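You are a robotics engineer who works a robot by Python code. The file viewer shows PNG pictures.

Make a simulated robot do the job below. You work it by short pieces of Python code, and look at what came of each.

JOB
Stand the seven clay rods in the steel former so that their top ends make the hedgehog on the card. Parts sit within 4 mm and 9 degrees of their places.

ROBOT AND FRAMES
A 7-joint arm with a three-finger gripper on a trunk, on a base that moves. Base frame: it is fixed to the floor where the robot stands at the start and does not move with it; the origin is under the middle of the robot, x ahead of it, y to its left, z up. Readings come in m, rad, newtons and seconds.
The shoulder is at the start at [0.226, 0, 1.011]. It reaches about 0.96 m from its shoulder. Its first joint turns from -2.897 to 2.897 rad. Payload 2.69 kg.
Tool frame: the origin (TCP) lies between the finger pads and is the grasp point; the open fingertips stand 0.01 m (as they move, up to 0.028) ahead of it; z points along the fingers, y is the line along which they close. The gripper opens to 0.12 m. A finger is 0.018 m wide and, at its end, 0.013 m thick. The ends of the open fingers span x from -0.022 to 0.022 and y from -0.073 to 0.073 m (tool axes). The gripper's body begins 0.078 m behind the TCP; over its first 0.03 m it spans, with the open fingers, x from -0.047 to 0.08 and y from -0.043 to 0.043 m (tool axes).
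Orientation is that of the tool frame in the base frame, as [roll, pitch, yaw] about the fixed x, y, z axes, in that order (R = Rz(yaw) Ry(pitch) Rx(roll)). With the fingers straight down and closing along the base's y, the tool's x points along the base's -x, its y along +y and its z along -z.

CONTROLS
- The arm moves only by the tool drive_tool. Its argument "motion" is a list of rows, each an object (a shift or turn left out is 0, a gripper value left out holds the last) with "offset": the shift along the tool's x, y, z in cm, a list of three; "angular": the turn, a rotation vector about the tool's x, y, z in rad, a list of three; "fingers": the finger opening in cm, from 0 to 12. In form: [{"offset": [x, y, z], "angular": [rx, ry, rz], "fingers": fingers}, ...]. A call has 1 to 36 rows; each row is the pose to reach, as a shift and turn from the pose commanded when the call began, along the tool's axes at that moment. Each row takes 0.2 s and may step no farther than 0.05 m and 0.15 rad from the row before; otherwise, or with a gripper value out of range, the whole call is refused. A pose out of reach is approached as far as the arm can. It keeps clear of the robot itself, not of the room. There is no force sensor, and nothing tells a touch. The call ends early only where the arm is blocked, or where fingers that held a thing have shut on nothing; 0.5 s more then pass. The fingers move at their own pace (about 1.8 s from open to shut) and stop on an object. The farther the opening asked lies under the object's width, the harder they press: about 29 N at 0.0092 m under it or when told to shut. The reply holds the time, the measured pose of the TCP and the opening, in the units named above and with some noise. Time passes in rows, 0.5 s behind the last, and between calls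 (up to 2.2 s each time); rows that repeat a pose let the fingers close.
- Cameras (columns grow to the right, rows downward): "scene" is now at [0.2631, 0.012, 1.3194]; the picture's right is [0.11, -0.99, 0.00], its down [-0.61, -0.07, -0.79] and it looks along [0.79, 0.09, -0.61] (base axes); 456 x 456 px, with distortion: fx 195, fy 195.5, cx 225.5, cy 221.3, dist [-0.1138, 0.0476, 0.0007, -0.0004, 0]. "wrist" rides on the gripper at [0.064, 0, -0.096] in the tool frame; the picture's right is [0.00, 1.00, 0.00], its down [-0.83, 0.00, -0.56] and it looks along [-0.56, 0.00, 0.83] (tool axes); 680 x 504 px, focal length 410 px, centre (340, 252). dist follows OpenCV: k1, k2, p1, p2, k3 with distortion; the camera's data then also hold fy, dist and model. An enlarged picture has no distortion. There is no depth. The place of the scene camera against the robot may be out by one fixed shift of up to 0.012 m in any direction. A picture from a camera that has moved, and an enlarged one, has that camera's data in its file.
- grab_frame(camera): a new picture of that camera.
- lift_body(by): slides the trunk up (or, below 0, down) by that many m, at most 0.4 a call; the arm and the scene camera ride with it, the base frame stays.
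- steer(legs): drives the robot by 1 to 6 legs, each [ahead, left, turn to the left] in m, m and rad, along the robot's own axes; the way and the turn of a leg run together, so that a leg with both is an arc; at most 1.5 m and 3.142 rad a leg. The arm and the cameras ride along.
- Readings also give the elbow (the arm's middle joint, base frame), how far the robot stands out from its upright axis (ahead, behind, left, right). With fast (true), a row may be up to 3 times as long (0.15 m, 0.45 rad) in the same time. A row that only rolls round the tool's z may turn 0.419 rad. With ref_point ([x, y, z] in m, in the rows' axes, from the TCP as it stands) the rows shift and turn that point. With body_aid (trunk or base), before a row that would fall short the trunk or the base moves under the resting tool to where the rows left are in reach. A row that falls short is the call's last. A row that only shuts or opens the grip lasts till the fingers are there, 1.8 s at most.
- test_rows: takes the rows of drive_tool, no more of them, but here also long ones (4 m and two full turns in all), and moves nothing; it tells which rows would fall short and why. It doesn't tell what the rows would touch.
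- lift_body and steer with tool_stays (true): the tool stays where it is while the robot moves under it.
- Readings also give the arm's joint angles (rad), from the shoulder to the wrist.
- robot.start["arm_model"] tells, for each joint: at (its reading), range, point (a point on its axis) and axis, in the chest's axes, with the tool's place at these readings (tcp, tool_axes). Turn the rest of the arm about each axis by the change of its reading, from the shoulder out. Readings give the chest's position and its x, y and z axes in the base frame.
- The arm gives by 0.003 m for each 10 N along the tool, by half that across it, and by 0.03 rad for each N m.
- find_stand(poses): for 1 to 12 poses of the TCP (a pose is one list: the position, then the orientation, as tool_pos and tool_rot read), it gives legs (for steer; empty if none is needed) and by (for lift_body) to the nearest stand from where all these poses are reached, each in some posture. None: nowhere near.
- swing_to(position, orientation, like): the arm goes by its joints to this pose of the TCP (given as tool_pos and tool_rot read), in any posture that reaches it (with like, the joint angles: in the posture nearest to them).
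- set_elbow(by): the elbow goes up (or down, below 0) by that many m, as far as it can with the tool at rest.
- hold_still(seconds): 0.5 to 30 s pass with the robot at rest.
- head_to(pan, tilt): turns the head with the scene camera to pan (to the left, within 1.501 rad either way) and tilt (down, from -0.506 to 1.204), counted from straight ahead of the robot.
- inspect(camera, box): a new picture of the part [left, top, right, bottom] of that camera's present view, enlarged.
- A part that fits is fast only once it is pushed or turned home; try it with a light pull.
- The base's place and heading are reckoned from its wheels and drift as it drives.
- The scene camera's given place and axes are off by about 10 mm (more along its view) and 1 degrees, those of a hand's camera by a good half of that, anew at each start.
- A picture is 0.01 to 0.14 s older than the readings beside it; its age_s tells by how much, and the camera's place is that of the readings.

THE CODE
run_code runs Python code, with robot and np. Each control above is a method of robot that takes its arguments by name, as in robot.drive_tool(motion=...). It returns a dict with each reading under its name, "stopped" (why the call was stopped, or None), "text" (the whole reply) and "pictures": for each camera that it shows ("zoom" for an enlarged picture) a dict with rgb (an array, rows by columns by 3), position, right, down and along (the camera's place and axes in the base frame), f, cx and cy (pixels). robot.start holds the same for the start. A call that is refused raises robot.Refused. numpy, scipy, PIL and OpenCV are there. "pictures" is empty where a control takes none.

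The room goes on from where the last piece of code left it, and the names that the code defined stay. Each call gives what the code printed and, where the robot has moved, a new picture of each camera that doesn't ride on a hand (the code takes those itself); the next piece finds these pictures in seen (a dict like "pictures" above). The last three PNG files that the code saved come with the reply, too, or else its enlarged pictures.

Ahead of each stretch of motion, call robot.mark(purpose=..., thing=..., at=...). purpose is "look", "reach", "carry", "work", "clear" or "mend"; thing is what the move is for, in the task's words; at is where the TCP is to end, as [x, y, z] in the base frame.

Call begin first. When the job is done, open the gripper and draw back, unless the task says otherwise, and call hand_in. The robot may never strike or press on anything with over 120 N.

Request:
begin()

```text
The code runs in /workdir/runs/start0.
t: 0.0
tool_pos: [0.2997, 0.3069, 0.9769]
tool_rot: [3.141, 0.0, -3.141]
gripper_width: 0.1201
joint angles: [-0.073, 1.937, -1.1, 2.25, -0.99, 1.676, -0.698]
elbow: [0.5547, 0.0566, 1.1551]
trunk travel left (down, up): [-0.588, 0.025]
robot x, y, heading: [0.0025, 0.0024, 0.002]
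stands out: [0.629, 0.306, 0.389, 0.306]
chest position: [0.1259, 0.0008, 1.0117]
chest axes: [[1.0, 0.0, 0.0], [0.0, 1.0, 0.0], [0.0, 0.0, 1.0]]
head pan, tilt: [0.112, 0.66]
at 0 s; pictures: scene
```

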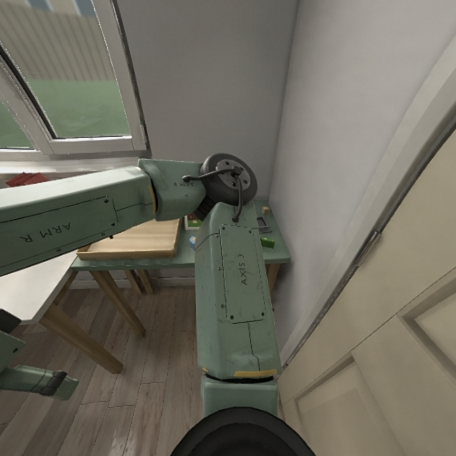

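```python
from PIL import Image
import cv2, json
s=robot.start
print({k:v for k,v in s.items() if k not in('pictures',)})
print({k:{a:b for a,b in v.items() if a!='rgb'} for k,v in s['pictures'].items()})
r=robot.inspect(camera='scene',box=[60,160,300,320])
z=r['pictures']['zoom']; print({a:b for a,b in z.items() if a!='rgb'}, z['rgb'].shape)
Image.fromarray(z['rgb']).save('a.png')
r=robot.grab_frame(camera='wrist')
z=r['pictures']['wrist']; print({a:b for a,b in z.items() if a!='rgb'}, z['rgb'].shape)
Image.fromarray(z['rgb']).save('b.png')
```

```text
{'stopped': None, 'text': 't: 0.0\ntool_pos: [0.2997, 0.3069, 0.9769]\ntool_rot: [3.141, 0.0, -3.141]\ngripper_width: 0.1201\njoint angles: [-0.073, 1.937, -1.1, 2.25, -0.99, 1.676, -0.698]\nelbow: [0.5547, 0.0566, 1.1551]\ntrunk travel left (down, up): [-0.588, 0.025]\nrobot x, y, heading: [0.0025, 0.0024, 0.002]\nstands out: [0.629, 0.306, 0.389, 0.306]\nchest position: [0.1259, 0.0008, 1.0117]\nchest axes: [[1.0, 0.0, 0.0], [0.0, 1.0, 0.0], [0.0, 0.0, 1.0]]\nhead pan, tilt: [0.112, 0.66]', 't': 0.0, 'tool_pos': [0.2997, 0.3069, 0.9769], 'tool_rot': [3.141, 0.0, -3.141], 'gripper_width': 0.1201, 'joint angles': [-0.073, 1.937, -1.1, 2.25, -0.99, 1.676, -0.698], 'elbow': [0.5547, 0.0566, 1.1551], 'trunk travel left (down, up)': [-0.588, 0.025], 'robot x, y, heading': [0.0025, 0.0024, 0.002], 'stands out': [0.629, 0.306, 0.389, 0.306], 'chest position': [0.1259, 0.0008, 1.0117], 'chest axes': [[1.0, 0.0, 0.0], [0.0, 1.0, 0.0], [0.0, 0.0, 1.0]], 'head pan, tilt': [0.112, 0.66], 'arm_model': {'at': [-0.0733, 1.93784, -1.09903, 2.24886, -0.98995, 1.67621, -0.699], 'range': [[-2.86234, 2.86234], [-1.15192, 2.16421], [-2.56563, 2.56563], [0.03491, 2.56563], [-2.86234, 2.86234], [-2.00713, 2.00713], [-3.00197, 3.00197]], 'point':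 [[0.1, 0.0, 0.1], [0.1, 0.0, 0.0], [0.2005, 0.0074, 0.0388], [0.4271, 0.0555, 0.1442], [0.3599, 0.1505, 0.1755], [0.1735, 0.3071, 0.2013], [0.1735, 0.3071, 0.1313]], 'axis': [[0.0, 0.0, -1.0], [0.0732, -0.9973, 0.0], [0.9309, 0.0683, 0.3589], [-0.2856, -0.4767, 0.8314], [-0.7614, 0.6397, 0.1052], [-0.6432, -0.7657, 0.0001], [-0.0001, 0.0, -1.0]], 'slides': [False, False, False, False, False, False, False], 'tcp': [0.1735, 0.3071, -0.0341], 'tool_axes': [[-1.0, -0.0002, 0.0001], [-0.0002, 1.0, 0.0], [-0.0001, 0.0, -1.0]]}}
{'scene': {'position': array([0.2631, 0.012 , 1.3194]), 'right': array([ 0.1118, -0.9937,  0.    ]), 'down': array([-0.609 , -0.0685, -0.7902]), 'along': array([ 0.7852,  0.0884, -0.6129]), 'f': 195.0, 'cx': 225.5, 'cy': 221.3, 'fy': 195.5, 'dist': array([-0.1138,  0.0476,  0.0007, -0.0004,  0.    ]), 'model': 'radial', 'age_s': 0.024}, 'wrist': {'position': array([0.2371, 0.307 , 1.074 ]), 'right': array([-0.0061,  1.    , -0.0013]), 'down': array([0.8324, 0.0058, 0.5543]), 'along': array([ 0.5543,  0.0023, -0.8324]), 'f': 410.0, 'cx': 340.0, 'cy': 252.0, 'age_s': 0.04}}
{'position': array([0.2631, 0.012 , 1.3194]), 'right': array([ 0.1118, -0.9937,  0.    ]), 'down': array([-0.609 , -0.0685, -0.7902]), 'along': array([ 0.7852,  0.0884, -0.6129]), 'f': 348.9, 'cx': 316.9, 'cy': 192.3, 'age_s': 0.024} (456, 456, 3)
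{'position': array([0.2371, 0.307 , 1.074 ]), 'right': array([-0.0061,  1.    , -0.0013]), 'down': array([0.8324, 0.0058, 0.5543]), 'along': array([ 0.5543,  0.0023, -0.8324]), 'f': 410.0, 'cx': 340.0, 'cy': 252.0, 'age_s': 0.04} (504, 680, 3)
at 0 s; pictures: a.png, b.png
```

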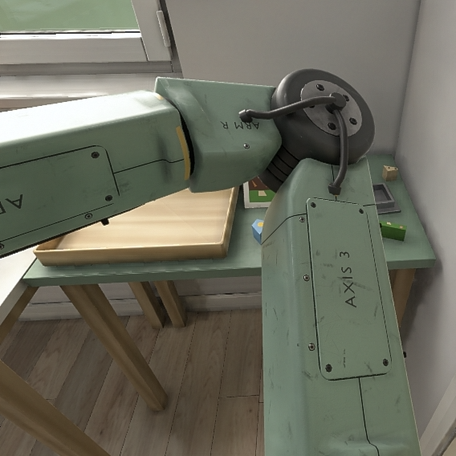

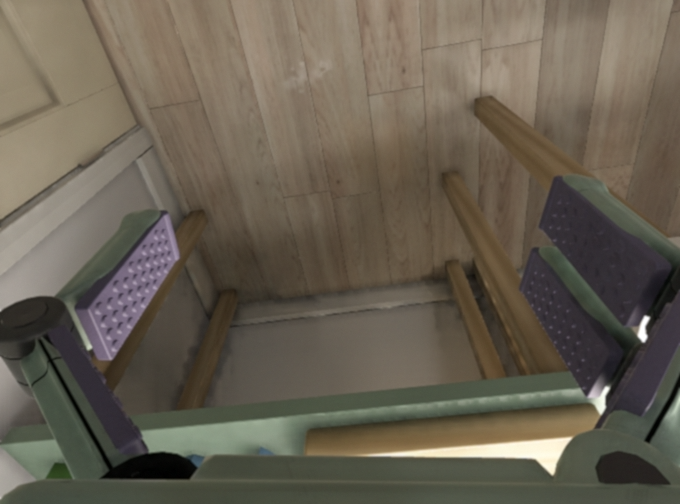

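```python
from scipy.spatial.transform import Rotation as Rot
np.set_printoptions(precision=4,suppress=True)
def zoom(cam,box,name=None):
    z=robot.inspect(camera=cam,box=[int(b) for b in box])['pictures']['zoom']
    if name: Image.fromarray(z['rgb']).save(name)
    return z
def ray(c,u,v):
    if 'dist' in c and c.get('dist') is not None:
        K=np.array([[c['f'],0,c['cx']],[0,c.get('fy',c['f']),c['cy']],[0,0,1]])
        x,y=cv2.undistortPoints(np.array([[[u,v]]],float),K,np.array(c['dist']))[0,0]
    else:
        x=(u-c['cx'])/c['f']; y=(v-c['cy'])/c.get('fy',c['f'])
    d=np.array(c['along'])+x*np.array(c['right'])+y*np.array(c['down'])
    return np.array(c['position']),d/np.linalg.norm(d)
def onz(c,u,v,z):
    p,d=ray(c,u,v); return p+d*(z-p[2])/d[2]
def proj(c,P):
    P=np.atleast_2d(P)-np.array(c['position'])
    zc=P@np.array(c['along']); x=P@np.array(c['right'])/zc; y=P@np.array(c['down'])/zc
    if 'dist' in c and c.get('dist') is not None:
        k1,k2,p1,p2,k3=c['dist']; r2=x*x+y*y; f=1+k1*r2+k2*r2*r2+k3*r2**3
        x,y=x*f+2*p1*x*y+p2*(r2+2*x*x),y*f+p1*(r2+2*y*y)+2*p2*x*y
    return np.stack([c['cx']+c['f']*x,c['cy']+c.get('fy',c['f'])*y],1)
def tri(rays):
    A=np.zeros((3,3));b=np.zeros(3)
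    for p,d in rays:
        M=np.eye(3)-np.outer(d,d);A+=M;b+=M@p
    X=np.linalg.solve(A,b)
    return X,[float(np.linalg.norm(np.cross(X-p,d))) for p,d in rays]
z1=zoom('scene',[170,195,230,255],'a.png')
z2=zoom('scene',[235,190,305,260],'b.png')
z3=zoom('scene',[0,140,120,260],'c.png')
sc=s['pictures']['scene']; w=z
print(tri([ray(sc,290,259),ray(w,3,443)]))
print(tri([ray(sc,175,256),ray(w,308,432)]))
```

```text
(array([ 0.8081, -0.1875,  0.7268]), [0.0017299834399178095, 0.0017299834399178717])
(array([0.7543, 0.2668, 0.7444]), [0.0015173910384728602, 0.0015173910384729712])
at 0 s; pictures: a.png, b.png, c.png
```

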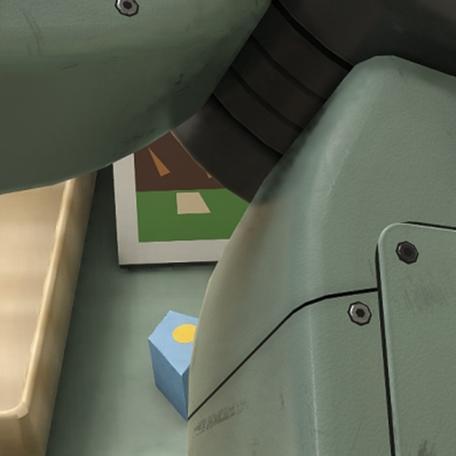

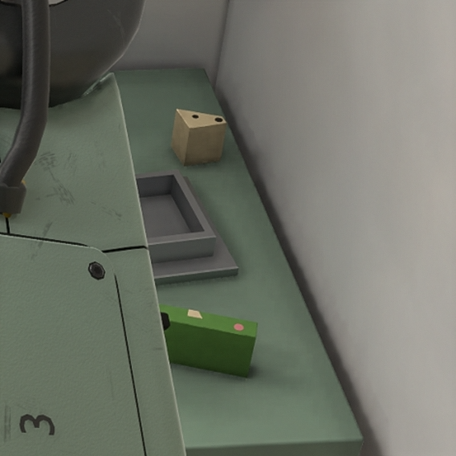

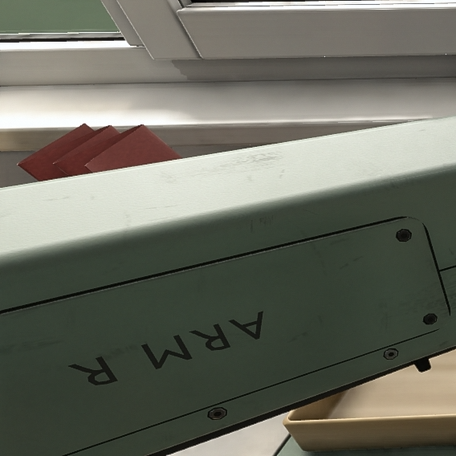

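```python
am=s['arm_model']
Q0=np.array(am['at']);PT=np.array(am['point']);AX=np.array(am['axis']);AX/=np.linalg.norm(AX,axis=1)[:,None]
RNG=np.array(am['range'])
def fk(q):
    R=np.eye(3);t=np.zeros(3);pts=[]
    for i in range(7):
        pts.append(R@PT[i]+t)
        Ri=Rot.from_rotvec(AX[i]*(q[i]-Q0[i])).as_matrix()
        t=R@(PT[i]-Ri@PT[i])+t;R=R@Ri
    return R@np.array(am['tcp'])+t,R@np.array(am['tool_axes']).T,np.array(pts)
print(fk(np.zeros(7)))
for n,uv in dict(frontR=(290,258),frontL=(72,265),backR=(267,197)).items(): print(n,onz(sc,*uv,0.73))
for uv in [(360,440),(185,447),(205,68),(238,270),(213,240),(178,175)]: print(uv,onz(z2,*uv,0.73))
for uv in [(280,400),(283,420),(277,370)]: print('floor',onz(sc,*uv,0))
for uv in [(88,0),(143,120),(215,290),(240,303),(445,283),(485,100),(450,178),(455,263),(198,213),(228,293)]: print('wfloor',uv,onz(w,*uv,0))
Image.fromarray(sc['rgb']).resize((1140,1140),Image.LANCZOS).save('a.png')
```

```text
(array([ 0.1   ,  0.0001, -0.9555]), array([[-1.    ,  0.0003, -0.    ],
       [ 0.0003,  1.    , -0.0001],
       [ 0.    , -0.0001, -1.    ]]), array([[ 0.1   ,  0.    ,  0.1   ],
       [ 0.1   ,  0.    ,  0.    ],
       [ 0.1001,  0.    , -0.108 ],
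       [ 0.1353,  0.    , -0.36  ],
       [ 0.1001,  0.0001, -0.4753],
       [ 0.1   ,  0.0001, -0.7201],
       [ 0.1   ,  0.0001, -0.7901]]))
frontR [ 0.8086 -0.1877  0.73  ]
frontL [0.6667 0.6766 0.73  ]
backR [ 1.2786 -0.1211  0.73  ]
(360, 440) [ 0.809  -0.1905  0.73  ]
(185, 447) [ 0.791  -0.0818  0.73  ]
(205, 68) [ 1.2448 -0.1194  0.73  ]
(238, 270) [ 0.9648 -0.1274  0.73  ]
(213, 240) [ 0.9975 -0.1115  0.73  ]
(178, 175) [ 1.0774 -0.0887  0.73  ]
floor [ 0.4757 -0.2511  0.    ]
floor [ 0.4048 -0.2573  0.    ]
floor [ 0.6071 -0.247   0.    ]
wfloor (88, 0) [ 0.2796 -0.2573  0.    ]
wfloor (143, 120) [ 0.5446 -0.2034  0.    ]
wfloor (215, 290) [ 1.1084 -0.1086  0.    ]
wfloor (240, 303) [ 1.165 -0.032  0.   ]
wfloor (445, 283) [1.0732 0.6585 0.    ]
wfloor (485, 100) [0.489 0.673 0.   ]
wfloor (450, 178) [0.7004 0.6173 0.    ]
wfloor (455, 263) [0.992  0.6785 0.    ]
wfloor (198, 213) [ 0.8165 -0.1113  0.    ]
wfloor (228, 293) [ 1.1211 -0.0668  0.    ]
at 0 s; pictures: a.png
```

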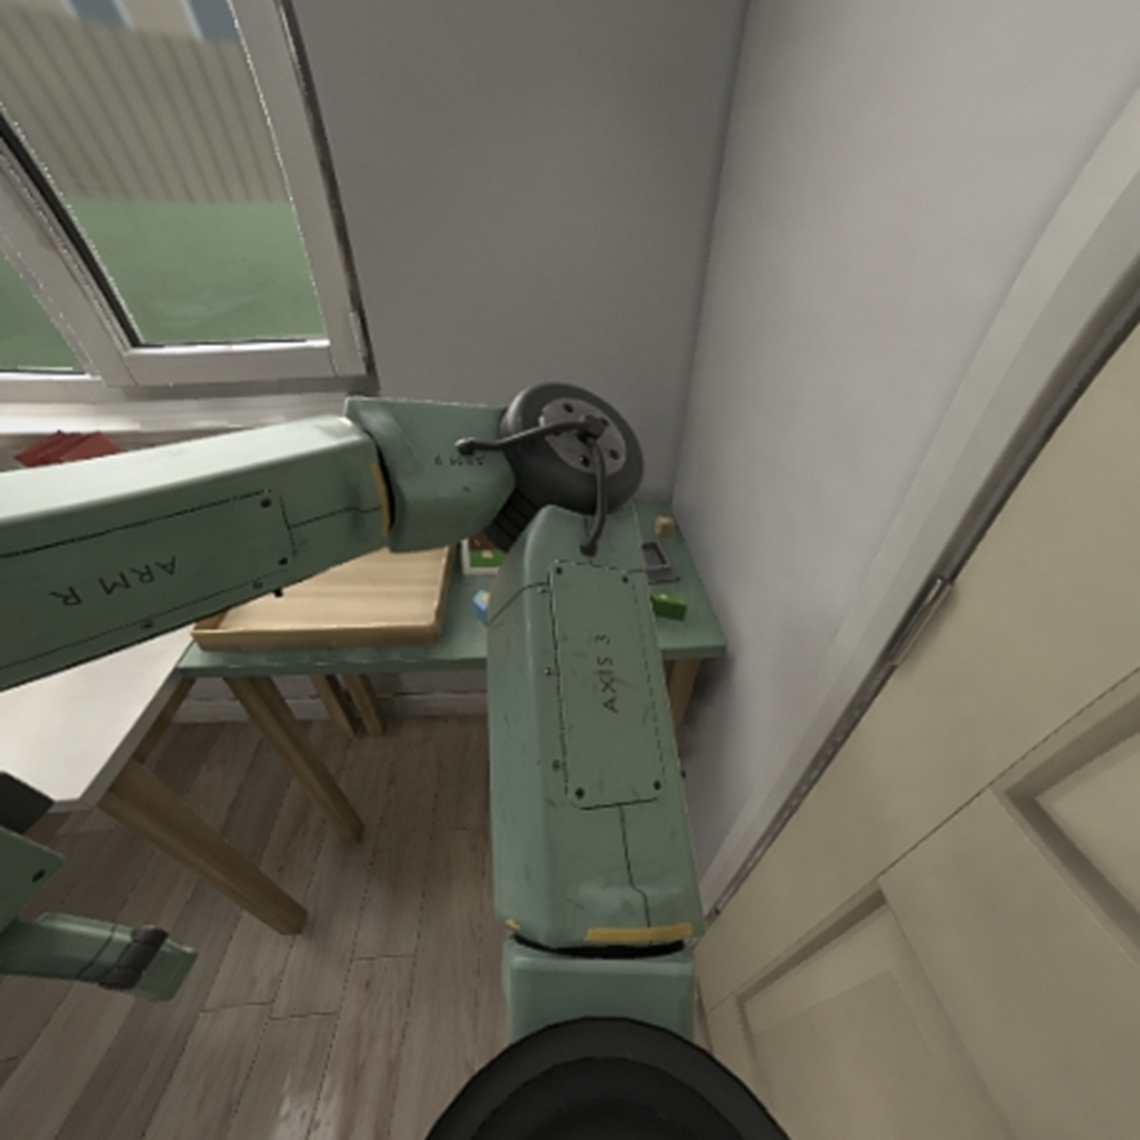

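```python
from scipy.optimize import least_squares
def Rdown(yaw):  # yaw 0: tool x = -base x, y = +y
    return Rot.from_euler('z',yaw).as_matrix()@np.diag([-1.,1,-1])
def rpy(R): return Rot.from_matrix(R).as_euler('xyz').tolist()
def Rof(r): return Rot.from_euler('xyz',r['tool_rot']).as_matrix()
def ik(p,R,q0,chest,ez=None,CA=np.eye(3)):
    def f(q):
        t,Rr,pts=fk(q)
        e=list(CA@t+chest-p)+list(0.3*Rot.from_matrix(CA@Rr@R.T).as_rotvec())
        e.append(0.1*(pts[3][2]+chest[2]-ez) if ez is not None else 0)
        return np.r_[e,1e-4*(q-q0)]
    o=least_squares(f,np.clip(q0,RNG[:,0]+1e-3,RNG[:,1]-1e-3),bounds=(RNG[:,0],RNG[:,1]))
    return o.x,np.linalg.norm(o.fun[:6]),CA@fk(o.x)[2][3]+chest
ch=np.array(s['chest position'])
for yaw in (0,-0.5,-0.8):
  for ez in (1.1,1.15):
    print(yaw,ez,ik(np.array([0.5,0.3,0.93]),Rdown(yaw),np.array([-1.6,1.9,1.3,2.0,1.2,1.6,0]),ch,ez))
print(ik(np.array([0.73,-0.13,0.78]),Rdown(0),np.array([-0.6,1.9,1.3,2.0,1.2,1.6,0]),ch,1.05))
print([m for m in dir(robot) if not m.startswith('_')])
```

```text
0 1.1 (array([-1.8947,  1.79  ,  1.2778,  2.0505,  1.238 ,  1.7212,  2.9279]), np.float64(1.4366524722278394e-07), array([0.1467, 0.3426, 1.1   ]))
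0 1.15 (array([-1.9361,  1.9446,  1.3627,  2.0504,  1.1454,  1.573 ,  2.9871]), np.float64(1.6617461746542955e-07), array([0.1393, 0.3237, 1.15  ]))
-0.5 1.1 (array([-1.8947,  1.79  ,  1.2778,  2.0504,  1.238 ,  1.7212, -2.8552]), np.float64(1.3788350856944938e-07), array([0.1467, 0.3426, 1.1   ]))
-0.5 1.15 (array([-1.9361,  1.9446,  1.3627,  2.0504,  1.1454,  1.573 , -2.796 ]), np.float64(1.3609965478374317e-07), array([0.1393, 0.3237, 1.15  ]))
-0.8 1.1 (array([-1.8947,  1.79  ,  1.2778,  2.0504,  1.238 ,  1.7212, -2.5552]), np.float64(1.2337098587464363e-07), array([0.1467, 0.3426, 1.1   ]))
-0.8 1.15 (array([-1.9361,  1.9446,  1.3627,  2.0504,  1.1454,  1.573 , -2.496 ]), np.float64(1.2126117239682732e-07), array([0.1393, 0.3237, 1.15  ]))
(array([-0.6063,  1.686 ,  1.6606,  1.7296,  1.4707,  1.4646,  2.0287]), np.float64(1.068032542099858e-07), array([0.5401, 0.176 , 1.05  ]))
['Refused', 'start']
at 0 s; pictures: none, as the robot has not moved
```

```python
p=np.array([0.55,0.30,0.95]);R=Rdown(-np.pi/2)
q,e,el=ik(p,R,np.array([-1.7,1.8,1.3,2.0,1.2,1.6,-1.8]),ch,1.12);print(q,e,el)
robot.mark(purpose='reach',thing='clay rods',at=p.tolist())
try:
    r=robot.swing_to(position=p.tolist(),orientation=rpy(R),like=q.tolist());print(r['text'])
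except robot.Refused as ex: print('refused',ex)
```

```text
[-1.7532  1.8503  1.3043  1.9077  1.2155  1.7191 -1.7899] 6.733988383495651e-09 [0.197  0.3447 1.12  ]
refused it found no way there; nothing moved
at 0 s; pictures: scene
```

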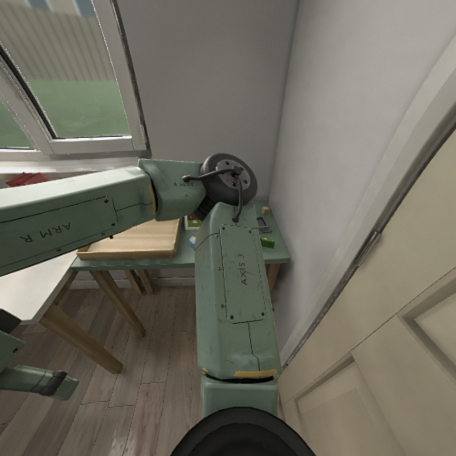

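```python
qs=np.array(s['joint angles']);qe=q.copy()
def dev(qa,qb):
    P=np.array([fk(qa+(qb-qa)*t)[0]+ch for t in np.linspace(0,1,21)])
    a,b=P[0],P[-1];d=b-a;t=np.clip((P-a)@d/(d@d),0,1)
    return round(np.linalg.norm(P-a-np.outer(t,d),axis=1).max(),3),round(min(a[2],b[2])-P[:,2].min(),3),P.max(0)
for q1 in (-0.5,-0.8):
 for q2,q4,q6 in [(1.0,1.5,1.85),(1.1,1.3,1.85),(1.2,1.2,1.85),(0.9,1.7,1.8),(1.35,0.9,1.9),(0.8,1.9,1.7)]:
    qm=np.array([q1,q2,0,q4,0,q6,-1.2]);t,Rm,pts=fk(qm)
    print(q1,q2,q4,q6,t+ch,pts[3]+ch,dev(qs,qm),dev(qm,qe))
```

```text
-0.5 1.0 1.5 1.85 [0.5292 0.1666 1.1977] [0.5085 0.1552 0.8469] (np.float64(0.169), np.float64(0.0), array([0.5292, 0.3123, 1.2391])) (np.float64(0.144), np.float64(0.0), array([0.6133, 0.3   , 1.2295]))
-0.5 1.1 1.3 1.85 [0.5728 0.1904 1.2265] [0.5215 0.1623 0.8798] (np.float64(0.183), np.float64(0.0), array([0.5728, 0.3191, 1.272 ])) (np.float64(0.143), np.float64(0.0), array([0.6229, 0.3   , 1.2594]))
-0.5 1.2 1.2 1.85 [0.5829 0.1959 1.2608] [0.5316 0.1678 0.9141] (np.float64(0.186), np.float64(0.0), array([0.5829, 0.3235, 1.2999])) (np.float64(0.149), np.float64(0.0), array([0.6279, 0.3   , 1.2878]))
-0.5 0.9 1.7 1.8 [0.4854 0.1427 1.1782] [0.4926 0.1465 0.8156] (np.float64(0.158), np.float64(0.0), array([0.4854, 0.3087, 1.214 ])) (np.float64(0.153), np.float64(0.0), array([0.6064, 0.3   , 1.2074]))
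-0.5 1.35 0.9 1.9 [0.6315 0.2224 1.2915] [0.541  0.1729 0.9673] (np.float64(0.201), np.float64(0.0), array([0.6315, 0.3361, 1.3383])) (np.float64(0.142), np.float64(0.0), array([0.6399, 0.3   , 1.3222]))
-0.5 0.8 1.9 1.7 [0.4405 0.1182 1.169 ] [0.4741 0.1364 0.7862] (np.float64(0.15), np.float64(0.0), array([0.4405, 0.3076, 1.1969])) (np.float64(0.169), np.float64(0.0), array([0.6022, 0.3   , 1.1935]))
-0.8 1.0 1.5 1.85 [0.4666 0.2488 1.1977] [0.4502 0.2318 0.8469] (np.float64(0.177), np.float64(0.0), array([0.4666, 0.3136, 1.2391])) (np.float64(0.185), np.float64(0.0), array([0.6025, 0.3   , 1.2295]))
-0.8 1.1 1.3 1.85 [0.5013 0.2845 1.2265] [0.4606 0.2425 0.8798] (np.float64(0.189), np.float64(0.0), array([0.5013, 0.3206, 1.272 ])) (np.float64(0.188), np.float64(0.0), array([0.6108, 0.3   , 1.2594]))
-0.8 1.2 1.2 1.85 [0.5093 0.2927 1.2608] [0.4686 0.2507 0.9141] (np.float64(0.191), np.float64(0.0), array([0.5093, 0.325 , 1.2999])) (np.float64(0.189), np.float64(0.0), array([0.6152, 0.3   , 1.2878]))
-0.8 0.9 1.7 1.8 [0.4319 0.2131 1.1782] [0.4377 0.2189 0.8156] (np.float64(0.169), np.float64(0.0), array([0.4319, 0.3095, 1.214 ])) (np.float64(0.186), np.float64(0.0), array([0.5965, 0.3   , 1.2074]))
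-0.8 1.35 0.9 1.9 [0.5478 0.3324 1.2915] [0.476  0.2584 0.9673] (np.float64(0.201), np.float64(0.0), array([0.5478, 0.3384, 1.3383])) (np.float64(0.185), np.float64(0.0), array([0.6246, 0.3324, 1.3222]))
-0.8 0.8 1.9 1.7 [0.3962 0.1764 1.169 ] [0.423  0.2037 0.7862] (np.float64(0.163), np.float64(0.0), array([0.3962, 0.3076, 1.1969])) (np.float64(0.19), np.float64(0.0), array([0.5933, 0.3   , 1.1935]))
at 0 s; pictures: none, as the robot has not moved
```

```python
TH=0.162
U=np.array([np.cos(TH),np.sin(TH),0]);V=np.array([-np.sin(TH),np.cos(TH),0])
def room(P): P=np.array(P);return np.array([P@U,P@V,P[2]])
def base(u,v,z=0): return u*U+v*V+np.array([0,0,z])
for n,c,uv in [('blue',z1,(182,390)),('card',z1,(120,265)),('tan',z2,(198,157)),('green',z2,(205,365)),('former',z2,(238,273)),('corner',z2,(360,440)),('back',z2,(205,68))]:
    print(n,room(onz(c,*uv,0.73)))
for uv in [(95/2.5,805/2.5),(190/2.5,640/2.5)]: print('white',room(onz(sc,*uv,0.73)))
```

```text
blue [0.853 0.075 0.73 ]
card [0.9638 0.1221 0.73  ]
tan [ 1.0727 -0.2826  0.73  ]
green [ 0.8372 -0.2363  0.73  ]
former [ 0.9283 -0.2806  0.73  ]
corner [ 0.7677 -0.3185  0.73  ]
back [ 1.2092 -0.3186  0.73  ]
white [0.5451 0.5344 0.73  ]
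white [0.8154 0.5708 0.73  ]
at 0 s; pictures: none, as the robot has not moved
```

```python
robot.mark(purpose='reach',thing='clay rods',at=[0.605,0.575,0.977])
r=robot.steer(legs=[[0.305,0.268,0]]);print(r['text'])
robot.mark(purpose='look',thing='clay rods, former and card',at=r['tool_pos'])
r=robot.head_to(pan=-0.5,tilt=0.9);print(r['text'],r['pictures'].keys())
```

```text
t: 2.9
tool_pos: [0.6055, 0.5763, 0.9773]
tool_rot: [3.141, 0.0, 3.14]
gripper_width: 0.1201
joint angles: [-0.073, 1.937, -1.1, 2.25, -0.99, 1.676, -0.698]
elbow: [0.8595, 0.3256, 1.1536]
trunk travel left (down, up): [-0.588, 0.025]
robot x, y, heading: [0.3064, 0.2695, 0.001]
stands out: [0.629, 0.306, 0.389, 0.306]
chest position: [0.4328, 0.2693, 1.0117]
chest axes: [[1.0, -0.002, -0.0003], [0.002, 1.0, -0.0002], [0.0003, 0.0002, 1.0]]
head pan, tilt: [0.112, 0.66]
t: 4.3
tool_pos: [0.6057, 0.5765, 0.9775]
tool_rot: [3.141, 0.0, 3.14]
gripper_width: 0.1201
joint angles: [-0.073, 1.937, -1.1, 2.25, -0.99, 1.676, -0.698]
elbow: [0.8592, 0.3236, 1.1563]
trunk travel left (down, up): [-0.588, 0.025]
robot x, y, heading: [0.3068, 0.2698, 0.001]
stands out: [0.629, 0.306, 0.389, 0.306]
chest position: [0.433, 0.2695, 1.0118]
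chest axes: [[1.0, -0.0021, 0.0], [0.0021, 1.0, 0.0], [0.0, 0.0, 1.0]]
head pan, tilt: [-0.497, 0.899] dict_keys([])
at 4 s; pictures: scene
```

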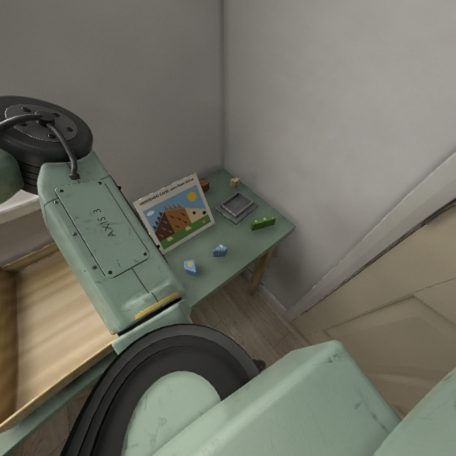

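```python
sc2=seen['scene']
za=zoom('scene',[125,140,305,320],'a.png')
zc=zoom('scene',[130,168,220,258],'b.png')
zf=zoom('scene',[195,160,280,245],'c.png')
for n in 'abc': Image.open(n+'.png').resize((912,912),Image.LANCZOS).save(n+'.png')
```

```text
at 4 s; pictures: a.png, b.png, c.png
```

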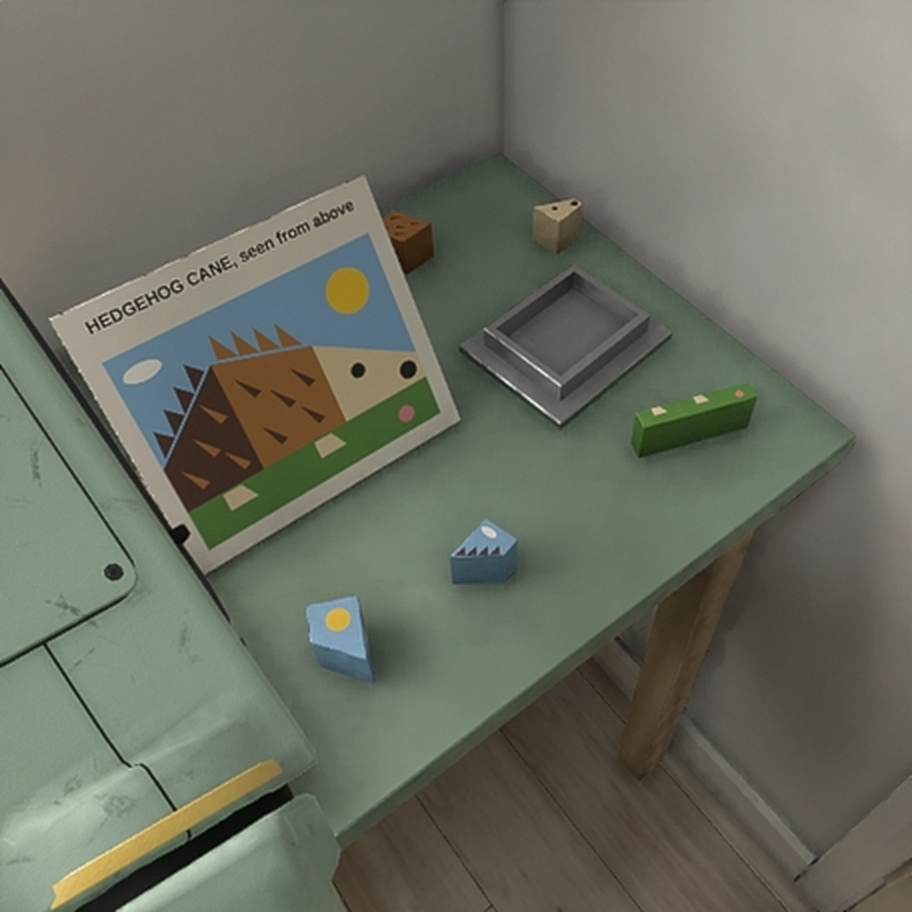

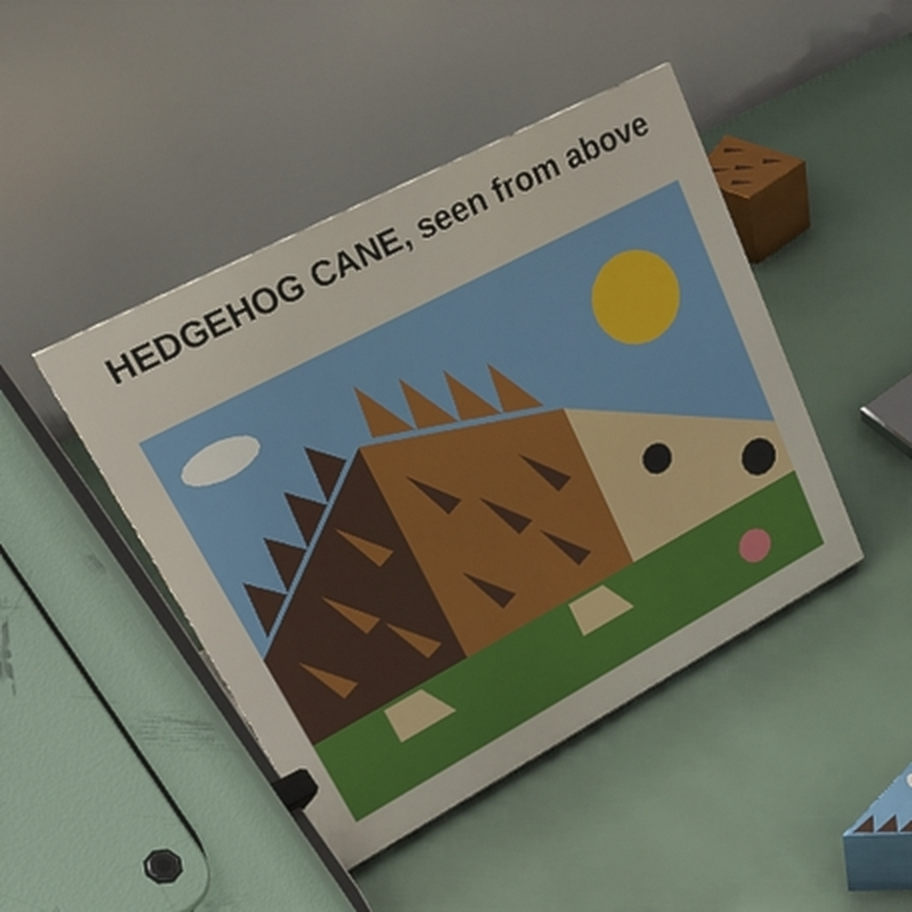

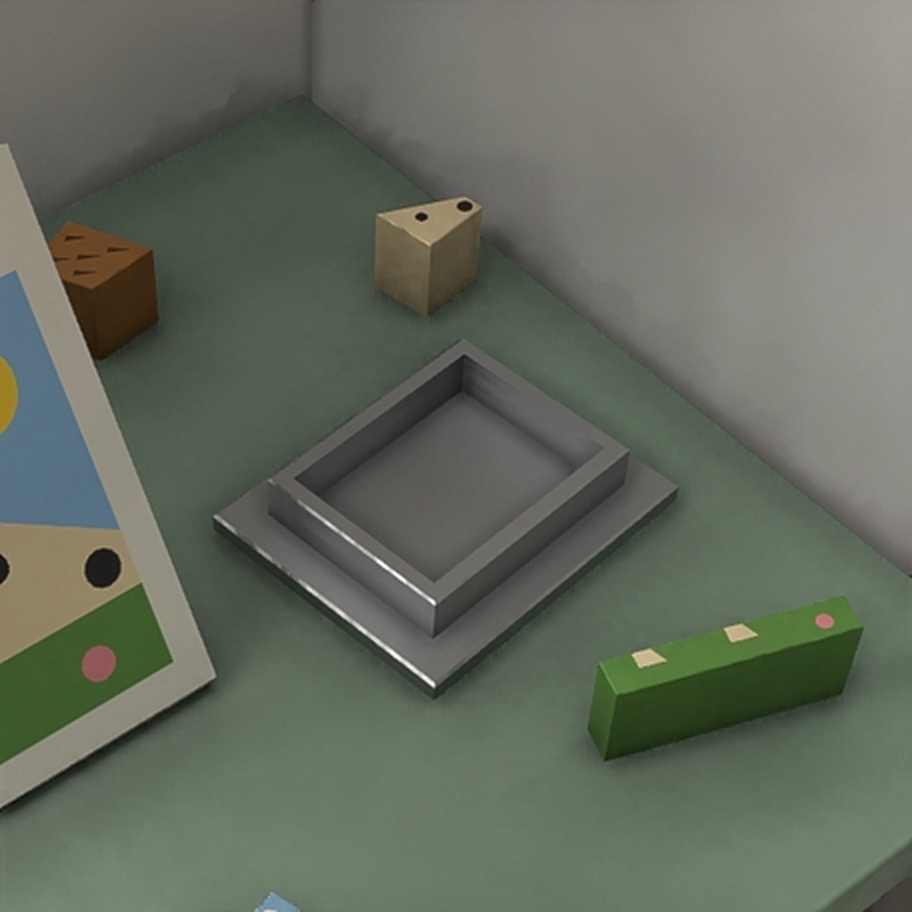

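```python
def h(u,v): return ((u+0.5)/2-0.5,(v+0.5)/2-0.5)
for n,a,b in [('former base FR',(238,269),(678,488)),('former top FR',(215,237),(629,451)),('former top BR',(181,173),(462,339)),('green top',(257,323),(862,628)),('green bot',(249,376),(843,694)),('pink',(239,327),(825,621)),('eye',(195,116),(421,217)),('nose',(219,120),(465,206)),('backcorner',(205,68),(303,95))]:
    X,e=tri([ray(z2,*a),ray(zf,*h(*b))]);print(n,X,room(X),round(e[0],4))
X,e=tri([ray(z2,360,440),ray(za,*h(855,437))]);print(X,room(X),e)
X,e=tri([ray(z1,119,264),ray(za,*h(208,572))]);print(X,room(X),e)
# card pose
px=np.array([h(357,821),h(823,544),h(679,180),h(139,442)])
def cardf(x):
    R=Rot.from_euler('ZX',[x[3],x[4]]).as_matrix()
    P=np.array([[0,0,0],[x[5],0,0],[x[5],x[6],0],[0,x[6],0]])@R.T+np.array([x[0],x[1],0.745])
    return (proj(zc,P)-px).ravel()
o=least_squares(cardf,[0.95,0.26,0,-1.4,0.9,0.2,0.15]);print(o.x,o.fun)
xc=o.x;Rc=Rot.from_euler('ZX',xc[3:5]).as_matrix();Pc=np.array([xc[0],xc[1],0.745])
for uv in [(33,354),(668,62),(864,558)]:
    p,d=ray(zc,*h(*uv));X=p+d*((Pc-p)@Rc[:,2])/(d@Rc[:,2]);print('card',X,room(X))
W,H=int(xc[5]*4000),int(xc[6]*4000)
M=cv2.getPerspectiveTransform(px.astype('f'),np.array([[0,H],[W,H],[W,0],[0,0]],'f'))
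Image.fromarray(cv2.warpPerspective(zc['rgb'],M,(W,H),flags=cv2.INTER_CUBIC)).save('a.png');print(W,H)
F=[onz(zf,*h(*uv),0.755) for uv in [(434,582),(601,450),(464,357),(296,483)]]
print([room(f) for f in F],[np.linalg.norm(F[i]-F[i-1]) for i in range(4)])
w2=robot.grab_frame(camera='wrist')['pictures']['wrist'];Image.fromarray(w2['rgb']).save('b.png')
```

```text
former base FR [ 0.9174 -0.1182  0.7714] [ 0.8863 -0.2646  0.7714] 0.0006
former top FR [ 0.9258 -0.1007  0.7909] [ 0.8975 -0.2487  0.7909] 0.0006
former top BR [ 1.0054 -0.0822  0.7852] [ 0.979  -0.2433  0.7852] 0.0011
green top [ 0.8186 -0.1137  0.809 ] [ 0.7896 -0.2442  0.809 ] 0.0035
green bot [ 0.821  -0.1177  0.7656] [ 0.7913 -0.2486  0.7656] 0.0004
pink [ 0.8283 -0.1076  0.8   ] [ 0.8001 -0.2398  0.8   ] 0.0003
eye [ 1.0527 -0.092   0.8039] [ 1.024  -0.2606  0.8039] 0.0005
nose [ 1.0509 -0.1098  0.803 ] [ 1.0194 -0.2779  0.803 ] 0.0008
backcorner [ 1.1809 -0.111   0.7688] [ 1.1475 -0.3     0.7688] 0.0004
[ 0.7788 -0.1795  0.7632] [ 0.7396 -0.3027  0.7632] [0.0004801366992314246, 0.0004801366992316043]
[0.8828 0.2548 0.7759] [0.9123 0.1091 0.7759] [0.002502728999274025, 0.0025027289992738144]
[  0.9207   0.2489 -56.5581  -1.4032   1.062    0.1892   0.1446] [-0.3988  0.2322  0.0907 -0.041  -0.1766 -0.1555  0.4415 -0.0377]
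card [1.0053 0.2767 0.9028] [1.0368 0.1109 0.9028]
card [1.0412 0.0654 0.9031] [ 1.0382 -0.1034  0.9031]
card [0.9479 0.0482 0.7329] [ 0.9432 -0.1053  0.7329]
756 578
[array([ 0.9163, -0.18  ,  0.755 ]), array([ 0.9277, -0.2689,  0.755 ]), array([ 0.9961, -0.2612,  0.755 ]), array([ 0.983 , -0.1708,  0.755 ])] [np.float64(0.06737936493008356), np.float64(0.08963470446259726), np.float64(0.06878718458692898), np.float64(0.09133083433373328)]
at 4 s; pictures: a.png, b.png
```

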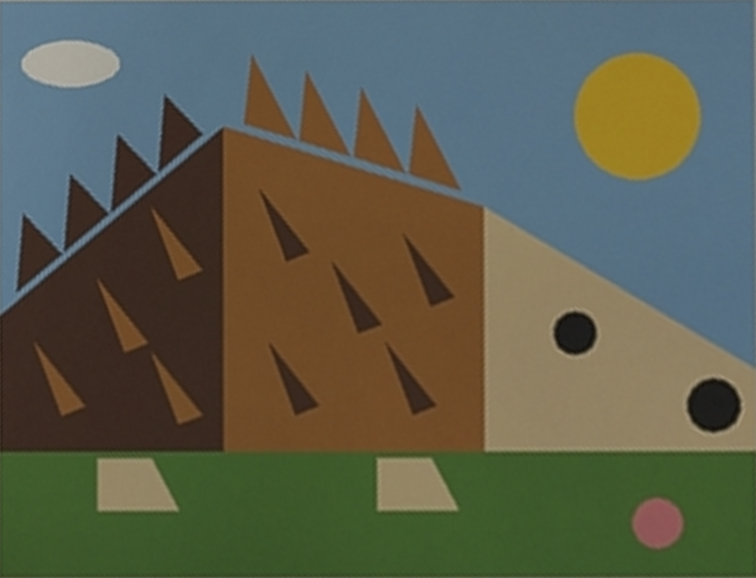

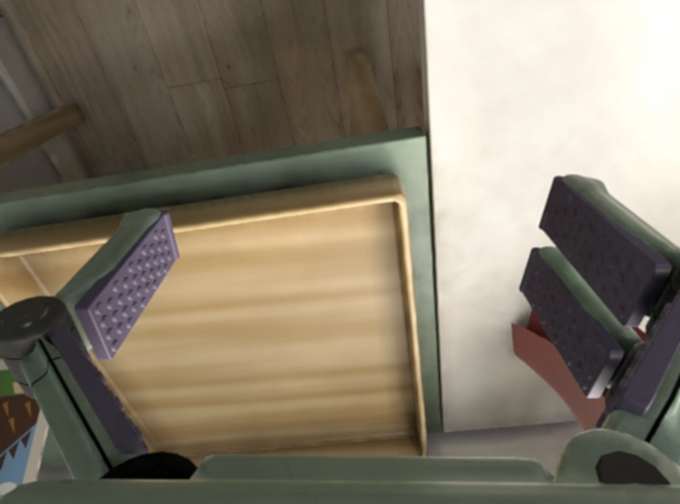

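```python
from scipy.interpolate import PchipInterpolator
from scipy.spatial.transform import Slerp
def state(n=4):
    rs=[robot.grab_frame(camera='wrist') for _ in range(n)]
    return rs
r0=robot.grab_frame(camera='wrist');print(r0.keys(),r0['text'])
LAST=[r]
def decomp(R,yaw_near):
    # R = Rot(tilt vec, horizontal) @ Rdown(yaw)
    zt=-R[:,2];ax=np.cross([0,0,1],zt);sn=np.linalg.norm(ax)
    tv=ax/sn*np.arctan2(sn,zt[2]) if sn>1e-9 else np.zeros(3)
    R0=Rot.from_rotvec(-tv).as_matrix()@R
    y=np.arctan2(-R0[1,0],-R0[0,0]);y+=2*np.pi*np.round((yaw_near-y)/(2*np.pi))
    return y,tv[:2]
def comp(yaw,tv=(0,0)): return Rot.from_rotvec([tv[0],tv[1],0]).as_matrix()@Rdown(yaw)
ST=dict(yaw=0.0,f=12.0)
def cur():
    r=LAST[0];R=Rof(r);y,tv=decomp(R,ST['yaw']);return np.array(r['tool_pos']),y,tv,R
def plan(wps,step=0.04,rstep=0.135,ease=True):
    # wps: list of dict(p,yaw,tv,f,step)
    p0,y0,tv0,R0=cur()
    K=[np.r_[p0,y0,tv0,ST['f']]];T=[0]
    for w_ in wps:
        k=K[-1].copy()
        if 'p' in w_:k[:3]=w_['p']
        if 'yaw' in w_:k[3]=w_['yaw']
        k[4:6]=w_.get('tv',(0,0))
        if 'f' in w_:k[6]=w_['f']
        d=k-K[-1]
        T.append(T[-1]+max(np.linalg.norm(d[:3])/w_.get('step',step),np.linalg.norm(d[3:6])/rstep,abs(d[6])/1.3,0.5));K.append(k)
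    sp=PchipInterpolator(T,np.array(K));tt=np.linspace(0,T[-1],2000);X=sp(tt);d=np.diff(X,axis=0)
    stp=np.array([w_.get('step',step) for w_ in wps])[np.clip(np.searchsorted(T,tt[1:])-1,0,len(wps)-1)]
    c=np.r_[0,np.cumsum(np.max([np.linalg.norm(d[:,:3],axis=1)/stp,np.linalg.norm(d[:,3:6],axis=1)/rstep,abs(d[:,6])/1.3,1e-6+0*stp],axis=0))]
    n=int(np.ceil(c[-1]+(0.9 if ease else 0)));wv=np.ones(n)
    if ease and n>1: wv[0]=0.6;wv[-1]=0.5
    ss=np.cumsum(wv)/wv.sum()*c[-1];Y=sp(np.interp(ss,c,tt))
    rows=[]
    usef=any('f' in w_ for w_ in wps)
    for y in Y:
        row=dict(offset=(R0.T@(y[:3]-p0)*100).tolist(),angular=Rot.from_matrix(R0.T@comp(y[3],y[4:6])).as_rotvec().tolist())
        if usef: row['fingers']=float(np.clip(y[6],0,12))
        rows.append(row)
    return rows,Y
def show(r):
    p,y,tv,R=cur();print('t',r['t'],'p',p,'room',room(p),'yaw %.4f'%y,'tv',tv,'w',r['gripper_width'],'\n  q',r['joint angles'],'elbow',room(r['elbow']),'chest',r['chest position'],'stopped',r['stopped'])
def go(wps,**kw):
    rows,Y=plan(wps,**kw);assert len(rows)<=36,len(rows)
    r=robot.drive_tool(motion=rows);LAST[0]=r;ST['yaw']=Y[-1][3];ST['f']=Y[-1][6];show(r);return r
def test(wps,**kw):
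    rows,Y=plan(wps,**kw);n=len(rows)
    if n>36: rows=[rows[i] for i in np.linspace(0,n-1,36).round().astype(int)]
    r=robot.test_rows(motion=rows);print(n,'rows:',r['text']);return r
test([dict(p=base(0.95,0.24,1.02),yaw=-1.25)])
```

```text
dict_keys(['stopped', 'text', 'taken', 'pictures']) taken
11 rows: every row is in reach
at 4 s; pictures: scene
```

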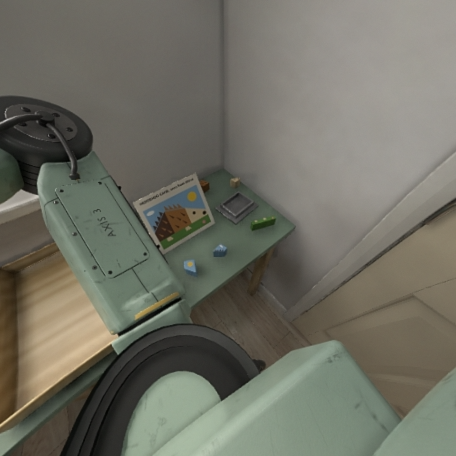

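```python
PIC={}
def snap(name,out=None,scale=1.5):
    c=robot.grab_frame(camera='wrist')['pictures']['wrist'];c['tp']=np.array(LAST[0]['tool_pos']);c['tR']=Rof(LAST[0]);PIC[name]=c
    if out: Image.fromarray(c['rgb']).resize((int(680*scale),int(504*scale)),Image.LANCZOS).save(out)
    return c
p=base(0.95,0.22,1.02)
robot.mark(purpose='look',thing='clay rods behind the card',at=p.tolist())
r=go([dict(p=p,yaw=-1.35)])
c=snap('A','a.png')
```

```text
t 7.0 p [0.902  0.3709 1.0211] room [0.95   0.2206 1.0211] yaw -1.3526 tv [ 0.0025 -0.0021] w 0.1201 
  q [0.812, 1.897, -1.096, 1.977, -1.066, 1.843, -0.475] elbow [ 0.7821 -0.0802  1.1412] chest [0.433, 0.2695, 1.0117] stopped None
at 7 s; pictures: scene, a.png
```

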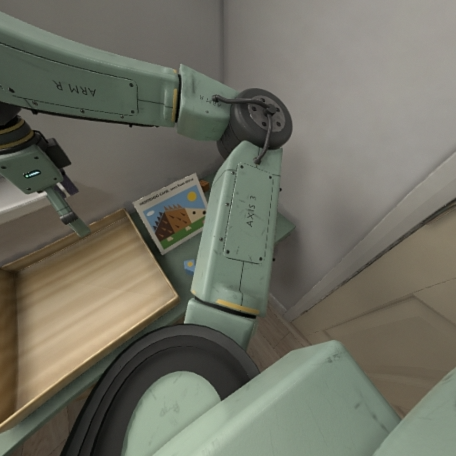

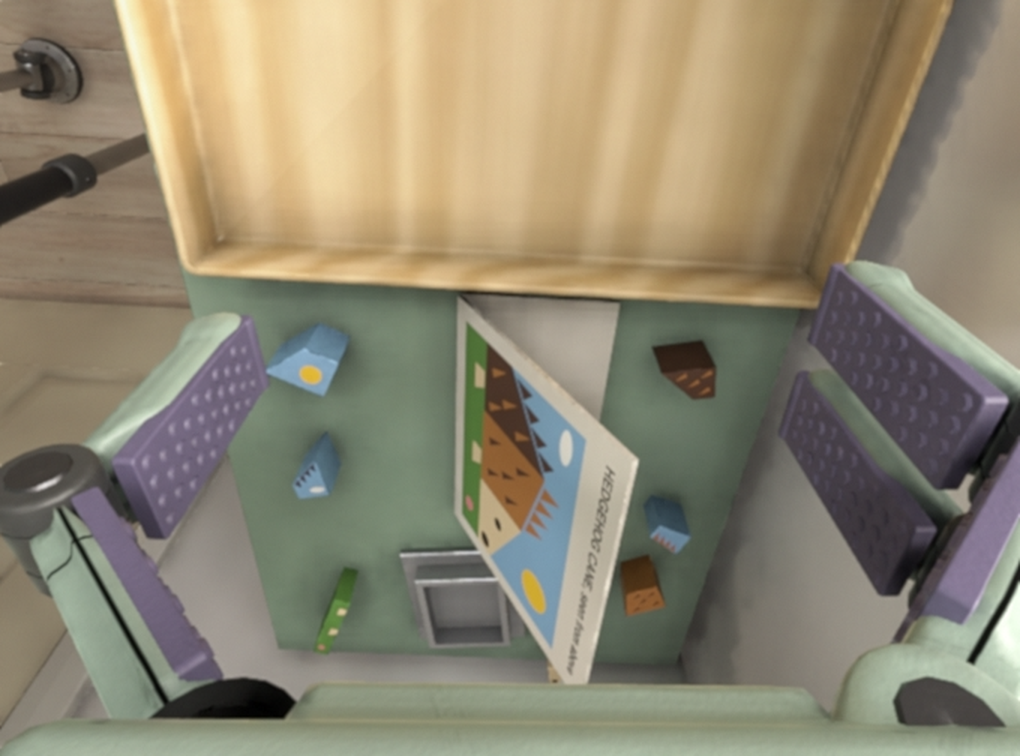

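```python
ZP={}
def zat(name,P,size=0.07,out=None,cam='wrist',c=None):
    c=c or robot.grab_frame(camera=cam)['pictures'][cam]
    Hh,Ww=c['rgb'].shape[:2]
    uv=proj(c,P)[0];d=(np.array(P)-c['position'])@c['along'];hw=max(c['f']*size/2/d,Hh/12)
    hw=min(hw,Hh/2-1);uv=np.clip(uv,hw,[Ww-hw,Hh-hw])
    z=zoom(cam,[round(uv[0]-hw),round(uv[1]-hw),round(uv[0]+hw),round(uv[1]+hw)]);z['tp']=np.array(LAST[0]['tool_pos']);z['tR']=Rof(LAST[0]);ZP[name]=z
    if out: Image.fromarray(z['rgb']).save(out)
    return z
def sheet(ims,out,cols=2):
    ims=[i['rgb'] if isinstance(i,dict) else i for i in ims]
    hh=max(i.shape[0] for i in ims);ww=max(i.shape[1] for i in ims);rows=(len(ims)+cols-1)//cols
    S=np.zeros((hh*rows,ww*cols,3),np.uint8)
    for k,i in enumerate(ims): S[k//cols*hh:k//cols*hh+i.shape[0],k%cols*ww:k%cols*ww+i.shape[1]]=i
    Image.fromarray(S).save(out)
cA=PIC['A']
EST={}
for n,uv in dict(sun=(310,360),cloud=(318,470),green=(337,610),dark=(688,368),mid=(667,522),orange=(642,585),former=(462,600)).items():
    EST[n]=onz(cA,uv[0]/1.5,uv[1]/1.5,0.775);print(n,room(EST[n]))
    zat('A_'+n,EST[n],0.14 if n in('green','former') else 0.08,c=cA)
sheet([ZP['A_'+n] for n in ('sun','cloud','dark','mid')],'a.png')
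sheet([ZP['A_'+n] for n in ('orange','green','former')],'b.png')
print({a:b for a,b in ZP['A_sun'].items() if a!='rgb'},ZP['A_sun']['rgb'].shape)
print({a:b for a,b in cA.items() if a!='rgb'})
for n,a,b in [('card TL',(637,459),(33,354)),('card TR',(588,690),(668,62)),('card BR',(454,513),(864,558))]:
    X,e=tri([ray(cA,a[0]/1.5,a[1]/1.5),ray(zc,*h(*b))]);print(n,room(X),e[0])
for n,a,b in [('sun',(310,375),(337,620)),('corner',(279,647),(855,437)),('back',(677,664),(497,153))]:
    X,e=tri([ray(cA,a[0]/1.5,a[1]/1.5),ray(za,*h(*b))]);print(n,room(X),e[0])
```

```text
sun [0.8296 0.0613 0.775 ]
cloud [ 0.8242 -0.0353  0.775 ]
green [ 0.8226 -0.2022  0.775 ]
dark [1.0784 0.0702 0.775 ]
mid [ 1.0939 -0.0741  0.775 ]
orange [ 1.088  -0.1518  0.775 ]
former [ 0.9336 -0.1815  0.775 ]
{'position': array([0.8889, 0.4314, 1.1174]), 'right': array([0.9751, 0.2217, 0.0014]), 'down': array([ 0.1838, -0.8122,  0.5537]), 'along': array([ 0.1239, -0.5397, -0.8327]), 'f': 2460.0, 'cx': 1138.0, 'cy': 324.0, 'age_s': 0.044, 'tp': array([0.902 , 0.3709, 1.0211]), 'tR': array([[-0.2165,  0.9763,  0.0021],
       [ 0.9763,  0.2165,  0.0025],
       [ 0.002 ,  0.0026, -1.    ]])} (504, 680, 3)
{'position': array([0.8889, 0.4314, 1.1174]), 'right': array([0.9751, 0.2217, 0.0014]), 'down': array([ 0.1838, -0.8122,  0.5537]), 'along': array([ 0.1239, -0.5397, -0.8327]), 'f': 410.0, 'cx': 340.0, 'cy': 252.0, 'age_s': 0.044, 'tp': array([0.902 , 0.3709, 1.0211]), 'tR': array([[-0.2165,  0.9763,  0.0021],
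       [ 0.9763,  0.2165,  0.0025],
       [ 0.002 ,  0.0026, -1.    ]])}
card TL [1.012  0.1131 0.9218] 0.0017893093815709578
card TR [ 1.0226 -0.0948  0.9085] 0.006375646938791389
card BR [ 0.925  -0.0931  0.7585] 0.0014553486892480267
sun [0.8321 0.0608 0.7885] 0.0020644070483166136
corner [ 0.7452 -0.3188  0.7414] 0.002247808304448693
back [ 1.1581 -0.3045  0.7558] 0.004083484096464632
at 7 s; pictures: a.png, b.png
```

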